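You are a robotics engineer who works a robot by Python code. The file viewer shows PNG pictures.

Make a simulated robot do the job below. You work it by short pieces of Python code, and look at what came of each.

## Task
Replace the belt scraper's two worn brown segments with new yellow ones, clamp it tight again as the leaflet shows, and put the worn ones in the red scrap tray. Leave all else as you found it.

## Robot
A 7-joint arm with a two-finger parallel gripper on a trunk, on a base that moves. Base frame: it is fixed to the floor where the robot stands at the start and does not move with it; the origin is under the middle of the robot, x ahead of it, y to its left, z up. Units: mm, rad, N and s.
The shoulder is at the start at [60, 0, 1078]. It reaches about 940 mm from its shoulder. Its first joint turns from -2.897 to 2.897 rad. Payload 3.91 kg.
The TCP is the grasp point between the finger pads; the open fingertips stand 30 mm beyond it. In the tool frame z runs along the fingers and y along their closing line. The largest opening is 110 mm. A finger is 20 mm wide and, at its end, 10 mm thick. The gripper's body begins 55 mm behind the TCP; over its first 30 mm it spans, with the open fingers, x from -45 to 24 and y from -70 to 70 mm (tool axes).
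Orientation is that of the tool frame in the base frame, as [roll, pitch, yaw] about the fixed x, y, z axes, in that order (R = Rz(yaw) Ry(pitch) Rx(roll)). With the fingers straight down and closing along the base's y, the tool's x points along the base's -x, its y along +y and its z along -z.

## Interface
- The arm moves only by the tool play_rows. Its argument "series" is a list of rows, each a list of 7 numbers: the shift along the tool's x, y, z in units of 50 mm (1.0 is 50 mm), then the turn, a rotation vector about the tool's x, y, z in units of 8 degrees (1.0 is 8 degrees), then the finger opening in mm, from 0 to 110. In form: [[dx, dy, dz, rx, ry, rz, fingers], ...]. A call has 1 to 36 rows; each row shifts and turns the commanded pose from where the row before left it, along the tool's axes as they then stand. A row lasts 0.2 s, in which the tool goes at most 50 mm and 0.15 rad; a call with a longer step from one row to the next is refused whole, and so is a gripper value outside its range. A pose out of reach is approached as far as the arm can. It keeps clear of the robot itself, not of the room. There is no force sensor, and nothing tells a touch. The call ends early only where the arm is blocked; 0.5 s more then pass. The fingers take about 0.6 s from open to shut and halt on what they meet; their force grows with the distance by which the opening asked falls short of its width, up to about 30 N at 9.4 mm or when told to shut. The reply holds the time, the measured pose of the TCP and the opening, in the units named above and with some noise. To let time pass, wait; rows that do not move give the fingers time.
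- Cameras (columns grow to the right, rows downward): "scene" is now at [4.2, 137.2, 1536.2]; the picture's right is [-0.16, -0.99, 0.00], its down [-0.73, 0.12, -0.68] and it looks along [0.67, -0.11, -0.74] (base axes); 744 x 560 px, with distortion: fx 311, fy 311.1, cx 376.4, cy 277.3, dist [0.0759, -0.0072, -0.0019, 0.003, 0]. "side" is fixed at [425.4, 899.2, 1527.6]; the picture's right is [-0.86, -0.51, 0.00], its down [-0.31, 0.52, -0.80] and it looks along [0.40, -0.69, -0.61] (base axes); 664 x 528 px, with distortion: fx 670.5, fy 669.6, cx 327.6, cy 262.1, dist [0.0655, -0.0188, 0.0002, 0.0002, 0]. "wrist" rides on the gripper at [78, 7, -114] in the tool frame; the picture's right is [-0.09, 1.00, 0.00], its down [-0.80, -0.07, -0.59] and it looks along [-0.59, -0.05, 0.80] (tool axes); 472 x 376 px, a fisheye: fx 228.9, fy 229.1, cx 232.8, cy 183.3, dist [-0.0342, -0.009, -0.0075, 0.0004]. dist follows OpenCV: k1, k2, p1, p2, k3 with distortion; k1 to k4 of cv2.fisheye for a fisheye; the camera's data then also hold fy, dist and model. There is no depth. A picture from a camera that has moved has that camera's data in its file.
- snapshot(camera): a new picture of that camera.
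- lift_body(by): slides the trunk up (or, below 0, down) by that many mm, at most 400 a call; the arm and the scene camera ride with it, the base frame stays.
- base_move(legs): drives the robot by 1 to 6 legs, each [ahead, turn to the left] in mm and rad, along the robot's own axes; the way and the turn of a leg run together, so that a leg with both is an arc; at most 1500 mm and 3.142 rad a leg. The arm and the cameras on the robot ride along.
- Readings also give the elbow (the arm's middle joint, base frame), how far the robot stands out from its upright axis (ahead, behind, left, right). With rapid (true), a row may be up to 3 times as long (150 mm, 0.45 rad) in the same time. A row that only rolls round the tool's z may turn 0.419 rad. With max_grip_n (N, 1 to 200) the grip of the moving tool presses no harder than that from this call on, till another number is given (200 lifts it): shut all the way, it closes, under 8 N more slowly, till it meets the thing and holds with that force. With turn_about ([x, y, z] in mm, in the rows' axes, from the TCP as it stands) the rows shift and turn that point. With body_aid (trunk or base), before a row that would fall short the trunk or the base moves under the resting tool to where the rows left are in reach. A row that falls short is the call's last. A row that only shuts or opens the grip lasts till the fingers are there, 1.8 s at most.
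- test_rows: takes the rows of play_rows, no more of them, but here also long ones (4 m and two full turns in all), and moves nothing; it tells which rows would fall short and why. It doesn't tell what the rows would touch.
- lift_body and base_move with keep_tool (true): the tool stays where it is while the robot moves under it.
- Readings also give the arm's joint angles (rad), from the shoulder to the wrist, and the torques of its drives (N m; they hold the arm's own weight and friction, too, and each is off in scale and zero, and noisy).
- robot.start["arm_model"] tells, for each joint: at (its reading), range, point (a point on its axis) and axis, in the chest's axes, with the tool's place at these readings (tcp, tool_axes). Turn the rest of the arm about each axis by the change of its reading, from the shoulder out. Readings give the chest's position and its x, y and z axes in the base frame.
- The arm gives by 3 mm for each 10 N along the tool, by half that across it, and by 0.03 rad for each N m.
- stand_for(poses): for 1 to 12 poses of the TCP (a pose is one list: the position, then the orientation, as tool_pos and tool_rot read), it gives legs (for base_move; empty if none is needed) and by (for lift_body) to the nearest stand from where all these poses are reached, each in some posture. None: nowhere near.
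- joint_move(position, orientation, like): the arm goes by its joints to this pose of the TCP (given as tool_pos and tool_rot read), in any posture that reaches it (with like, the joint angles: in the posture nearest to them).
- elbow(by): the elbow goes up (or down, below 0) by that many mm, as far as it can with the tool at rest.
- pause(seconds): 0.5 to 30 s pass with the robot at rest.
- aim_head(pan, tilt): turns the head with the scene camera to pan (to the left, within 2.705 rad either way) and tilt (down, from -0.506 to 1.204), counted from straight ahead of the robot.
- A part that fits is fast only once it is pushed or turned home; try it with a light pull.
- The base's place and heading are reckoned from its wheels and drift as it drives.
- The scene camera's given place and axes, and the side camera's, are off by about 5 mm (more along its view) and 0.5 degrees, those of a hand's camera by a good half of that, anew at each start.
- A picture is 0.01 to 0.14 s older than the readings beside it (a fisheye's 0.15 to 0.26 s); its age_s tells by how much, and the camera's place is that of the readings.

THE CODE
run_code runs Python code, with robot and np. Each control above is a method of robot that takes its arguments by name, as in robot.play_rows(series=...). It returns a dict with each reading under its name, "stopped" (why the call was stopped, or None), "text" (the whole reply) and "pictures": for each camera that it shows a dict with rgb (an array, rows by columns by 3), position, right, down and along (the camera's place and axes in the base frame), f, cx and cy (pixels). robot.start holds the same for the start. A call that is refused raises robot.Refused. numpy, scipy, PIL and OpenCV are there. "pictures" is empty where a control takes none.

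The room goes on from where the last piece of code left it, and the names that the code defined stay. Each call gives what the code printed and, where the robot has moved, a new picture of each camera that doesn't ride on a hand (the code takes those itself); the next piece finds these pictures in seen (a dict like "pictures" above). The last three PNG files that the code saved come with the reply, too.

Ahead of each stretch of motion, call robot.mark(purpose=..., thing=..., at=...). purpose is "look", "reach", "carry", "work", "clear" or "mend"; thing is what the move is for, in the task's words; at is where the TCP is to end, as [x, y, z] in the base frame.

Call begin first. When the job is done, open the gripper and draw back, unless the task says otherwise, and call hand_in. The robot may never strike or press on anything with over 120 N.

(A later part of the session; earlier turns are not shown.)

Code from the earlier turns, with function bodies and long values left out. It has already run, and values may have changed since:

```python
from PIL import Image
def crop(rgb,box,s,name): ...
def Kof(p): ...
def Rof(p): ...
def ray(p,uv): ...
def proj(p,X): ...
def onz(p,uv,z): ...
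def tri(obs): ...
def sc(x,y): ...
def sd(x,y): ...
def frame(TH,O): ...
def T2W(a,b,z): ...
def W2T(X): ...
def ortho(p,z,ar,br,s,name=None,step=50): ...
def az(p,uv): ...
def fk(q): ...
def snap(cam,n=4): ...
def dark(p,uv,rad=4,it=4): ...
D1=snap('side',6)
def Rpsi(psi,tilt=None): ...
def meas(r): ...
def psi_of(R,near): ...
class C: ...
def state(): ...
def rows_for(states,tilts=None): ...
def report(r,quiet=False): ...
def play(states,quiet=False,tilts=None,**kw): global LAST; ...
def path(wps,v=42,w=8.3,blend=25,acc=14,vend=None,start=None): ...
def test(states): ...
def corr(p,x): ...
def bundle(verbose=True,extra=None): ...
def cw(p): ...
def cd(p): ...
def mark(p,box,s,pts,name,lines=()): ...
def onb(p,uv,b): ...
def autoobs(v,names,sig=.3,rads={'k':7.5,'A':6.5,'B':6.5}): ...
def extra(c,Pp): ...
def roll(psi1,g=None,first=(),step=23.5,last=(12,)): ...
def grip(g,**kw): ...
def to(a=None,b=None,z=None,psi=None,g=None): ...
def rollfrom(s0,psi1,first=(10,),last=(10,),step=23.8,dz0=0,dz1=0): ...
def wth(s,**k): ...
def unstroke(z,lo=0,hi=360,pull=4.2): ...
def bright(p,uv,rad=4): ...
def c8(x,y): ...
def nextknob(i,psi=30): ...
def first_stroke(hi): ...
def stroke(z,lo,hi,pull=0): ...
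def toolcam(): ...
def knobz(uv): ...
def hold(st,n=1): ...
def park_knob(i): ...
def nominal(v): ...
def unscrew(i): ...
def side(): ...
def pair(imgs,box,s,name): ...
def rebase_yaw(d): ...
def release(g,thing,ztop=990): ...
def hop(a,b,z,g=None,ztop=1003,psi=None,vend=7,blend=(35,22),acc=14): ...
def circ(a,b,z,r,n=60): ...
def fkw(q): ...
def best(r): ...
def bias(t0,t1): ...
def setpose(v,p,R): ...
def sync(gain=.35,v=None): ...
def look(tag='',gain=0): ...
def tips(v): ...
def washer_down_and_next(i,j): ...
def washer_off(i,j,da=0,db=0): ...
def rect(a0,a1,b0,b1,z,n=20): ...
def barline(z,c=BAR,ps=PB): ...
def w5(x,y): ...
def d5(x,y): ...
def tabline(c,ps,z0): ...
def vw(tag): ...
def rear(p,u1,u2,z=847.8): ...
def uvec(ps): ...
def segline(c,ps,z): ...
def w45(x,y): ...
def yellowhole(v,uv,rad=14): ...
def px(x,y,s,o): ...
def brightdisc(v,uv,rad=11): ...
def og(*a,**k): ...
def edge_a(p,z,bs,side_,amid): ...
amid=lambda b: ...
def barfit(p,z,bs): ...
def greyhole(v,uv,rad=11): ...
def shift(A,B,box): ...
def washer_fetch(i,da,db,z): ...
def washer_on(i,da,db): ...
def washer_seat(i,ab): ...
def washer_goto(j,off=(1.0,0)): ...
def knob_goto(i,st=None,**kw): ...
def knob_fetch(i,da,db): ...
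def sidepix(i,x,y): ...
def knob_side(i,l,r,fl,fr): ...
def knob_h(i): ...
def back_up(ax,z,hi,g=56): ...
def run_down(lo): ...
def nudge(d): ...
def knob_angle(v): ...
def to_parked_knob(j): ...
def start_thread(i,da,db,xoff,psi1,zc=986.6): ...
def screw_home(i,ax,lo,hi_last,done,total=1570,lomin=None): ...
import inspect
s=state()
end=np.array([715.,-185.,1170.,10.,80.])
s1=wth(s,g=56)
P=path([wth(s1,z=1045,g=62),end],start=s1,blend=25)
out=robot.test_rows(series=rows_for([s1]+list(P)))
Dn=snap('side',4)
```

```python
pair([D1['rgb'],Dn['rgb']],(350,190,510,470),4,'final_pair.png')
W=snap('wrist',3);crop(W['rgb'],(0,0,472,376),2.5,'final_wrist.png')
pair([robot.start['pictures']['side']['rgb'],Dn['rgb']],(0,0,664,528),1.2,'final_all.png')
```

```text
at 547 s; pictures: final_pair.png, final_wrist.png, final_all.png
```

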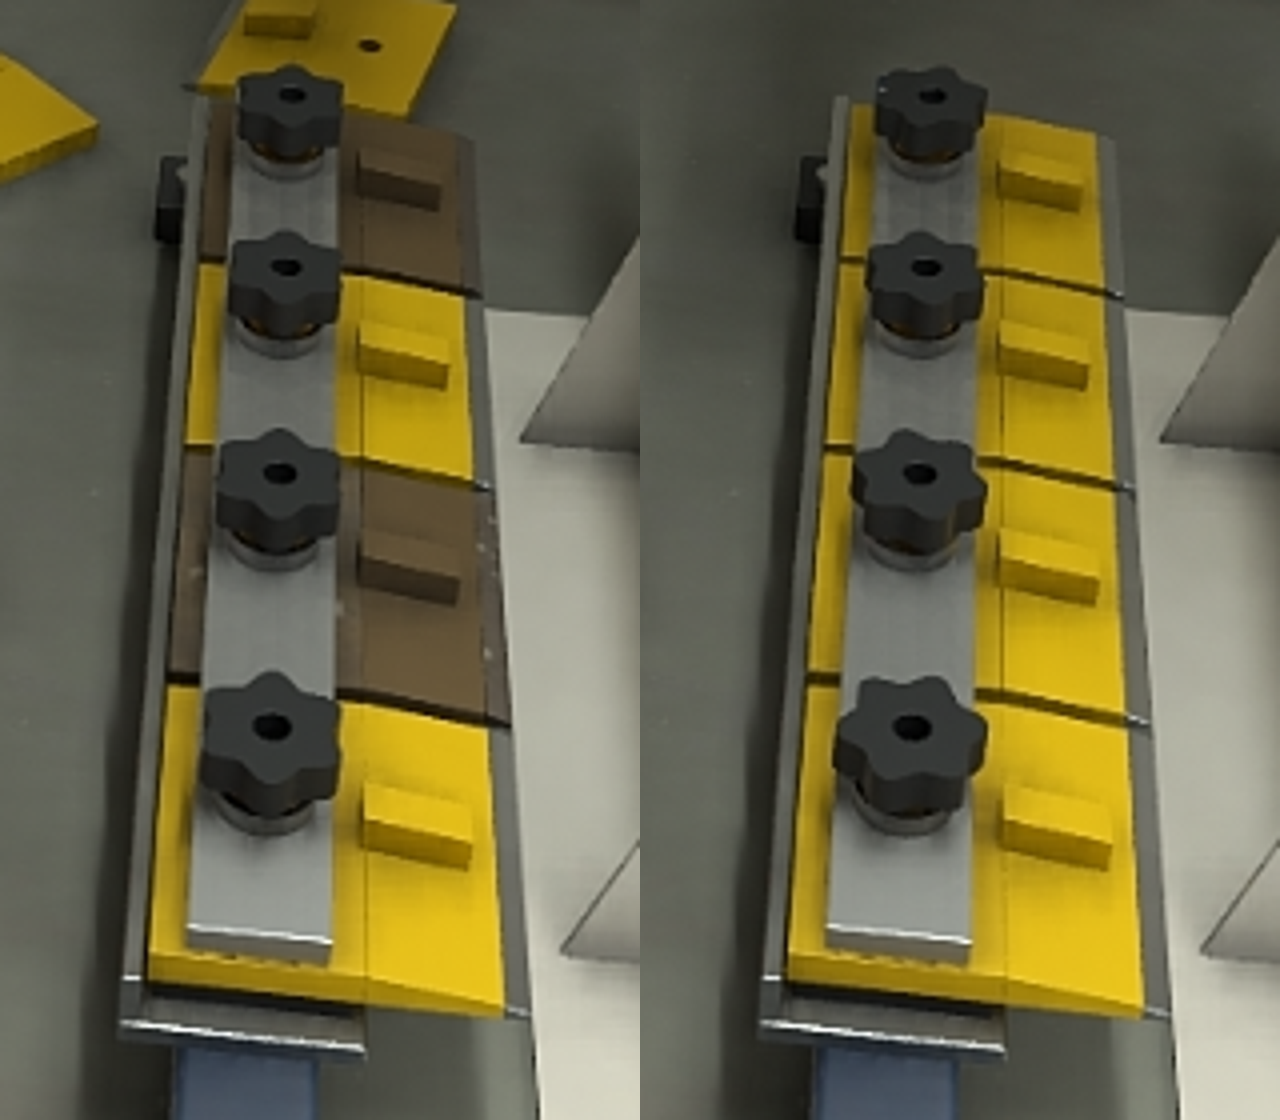

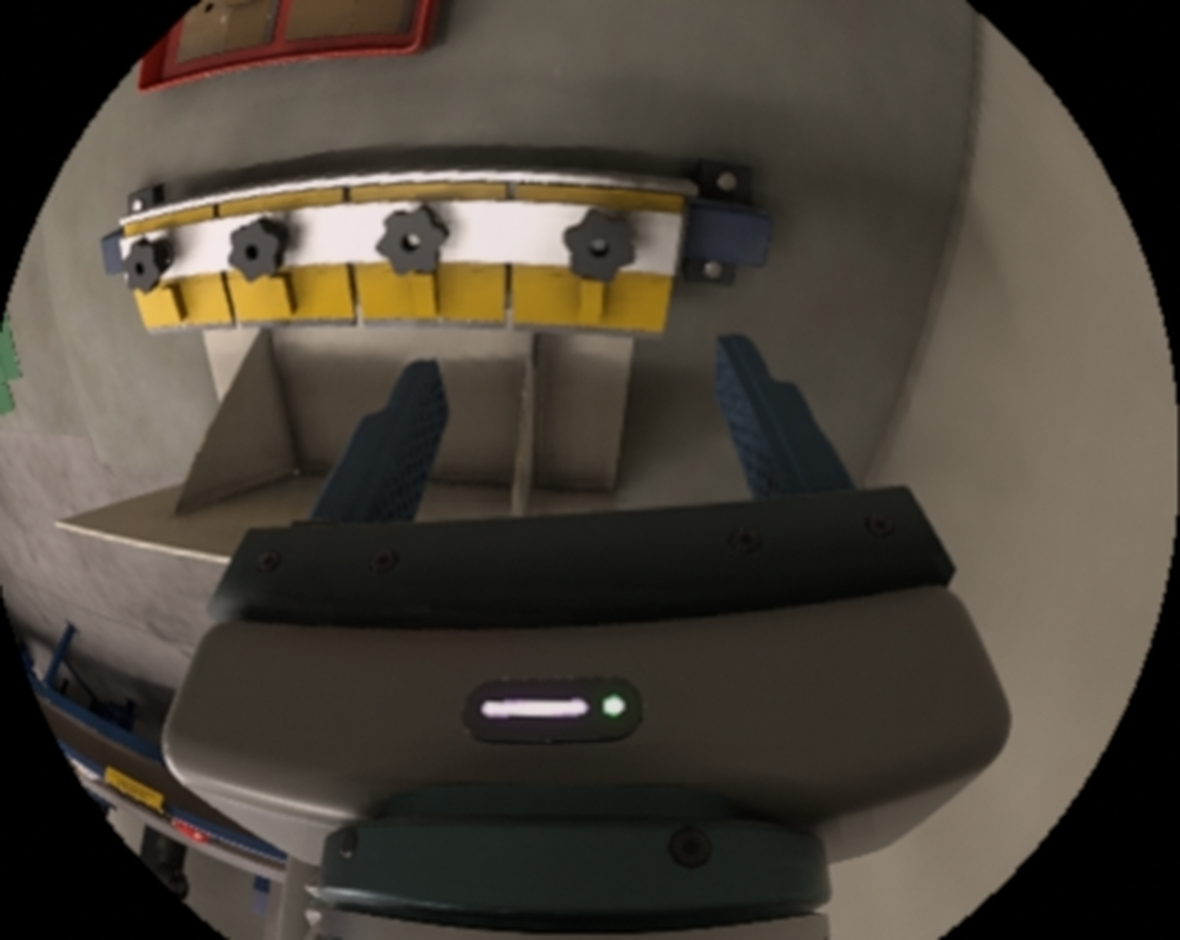

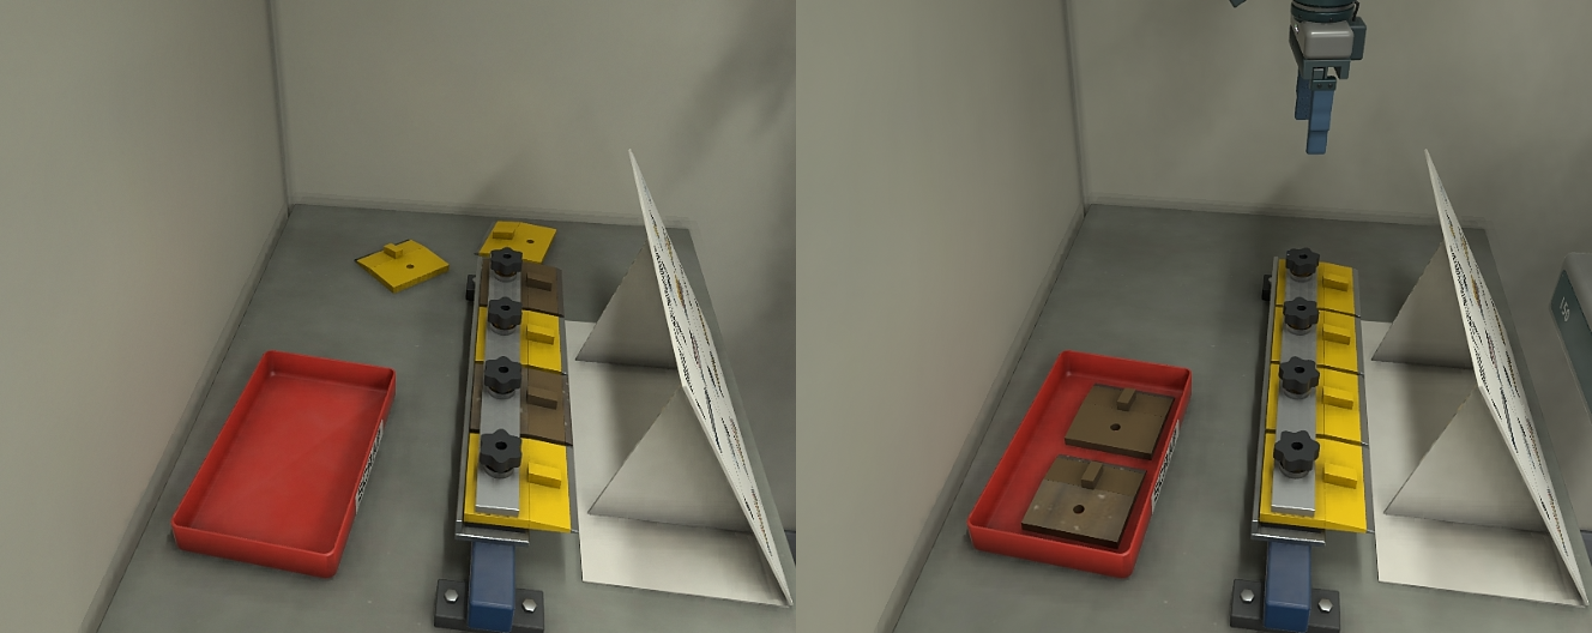

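```python
S0=robot.start['pictures']['scene']['rgb']
Image.fromarray(np.asarray(S0).astype(np.uint8)).save('s0.png')
import glob,os
print(sorted(glob.glob('*.png'),key=os.path.getmtime)[:40]); print(os.getcwd())
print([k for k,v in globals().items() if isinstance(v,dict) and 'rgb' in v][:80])
```

```text
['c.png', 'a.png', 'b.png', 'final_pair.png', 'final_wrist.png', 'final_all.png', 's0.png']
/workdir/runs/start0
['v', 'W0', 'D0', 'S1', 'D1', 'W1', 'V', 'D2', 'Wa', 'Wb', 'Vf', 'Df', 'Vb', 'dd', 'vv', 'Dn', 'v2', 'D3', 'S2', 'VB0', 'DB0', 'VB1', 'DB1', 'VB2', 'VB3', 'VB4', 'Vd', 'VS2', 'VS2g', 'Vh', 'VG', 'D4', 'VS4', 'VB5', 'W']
at 547 s; pictures: s0.png
```

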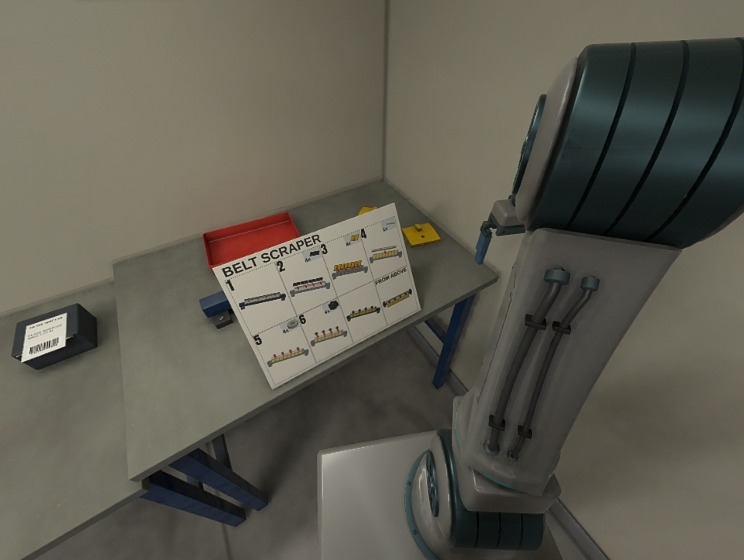

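Request:
hand_in()

```text
Handed in.
```

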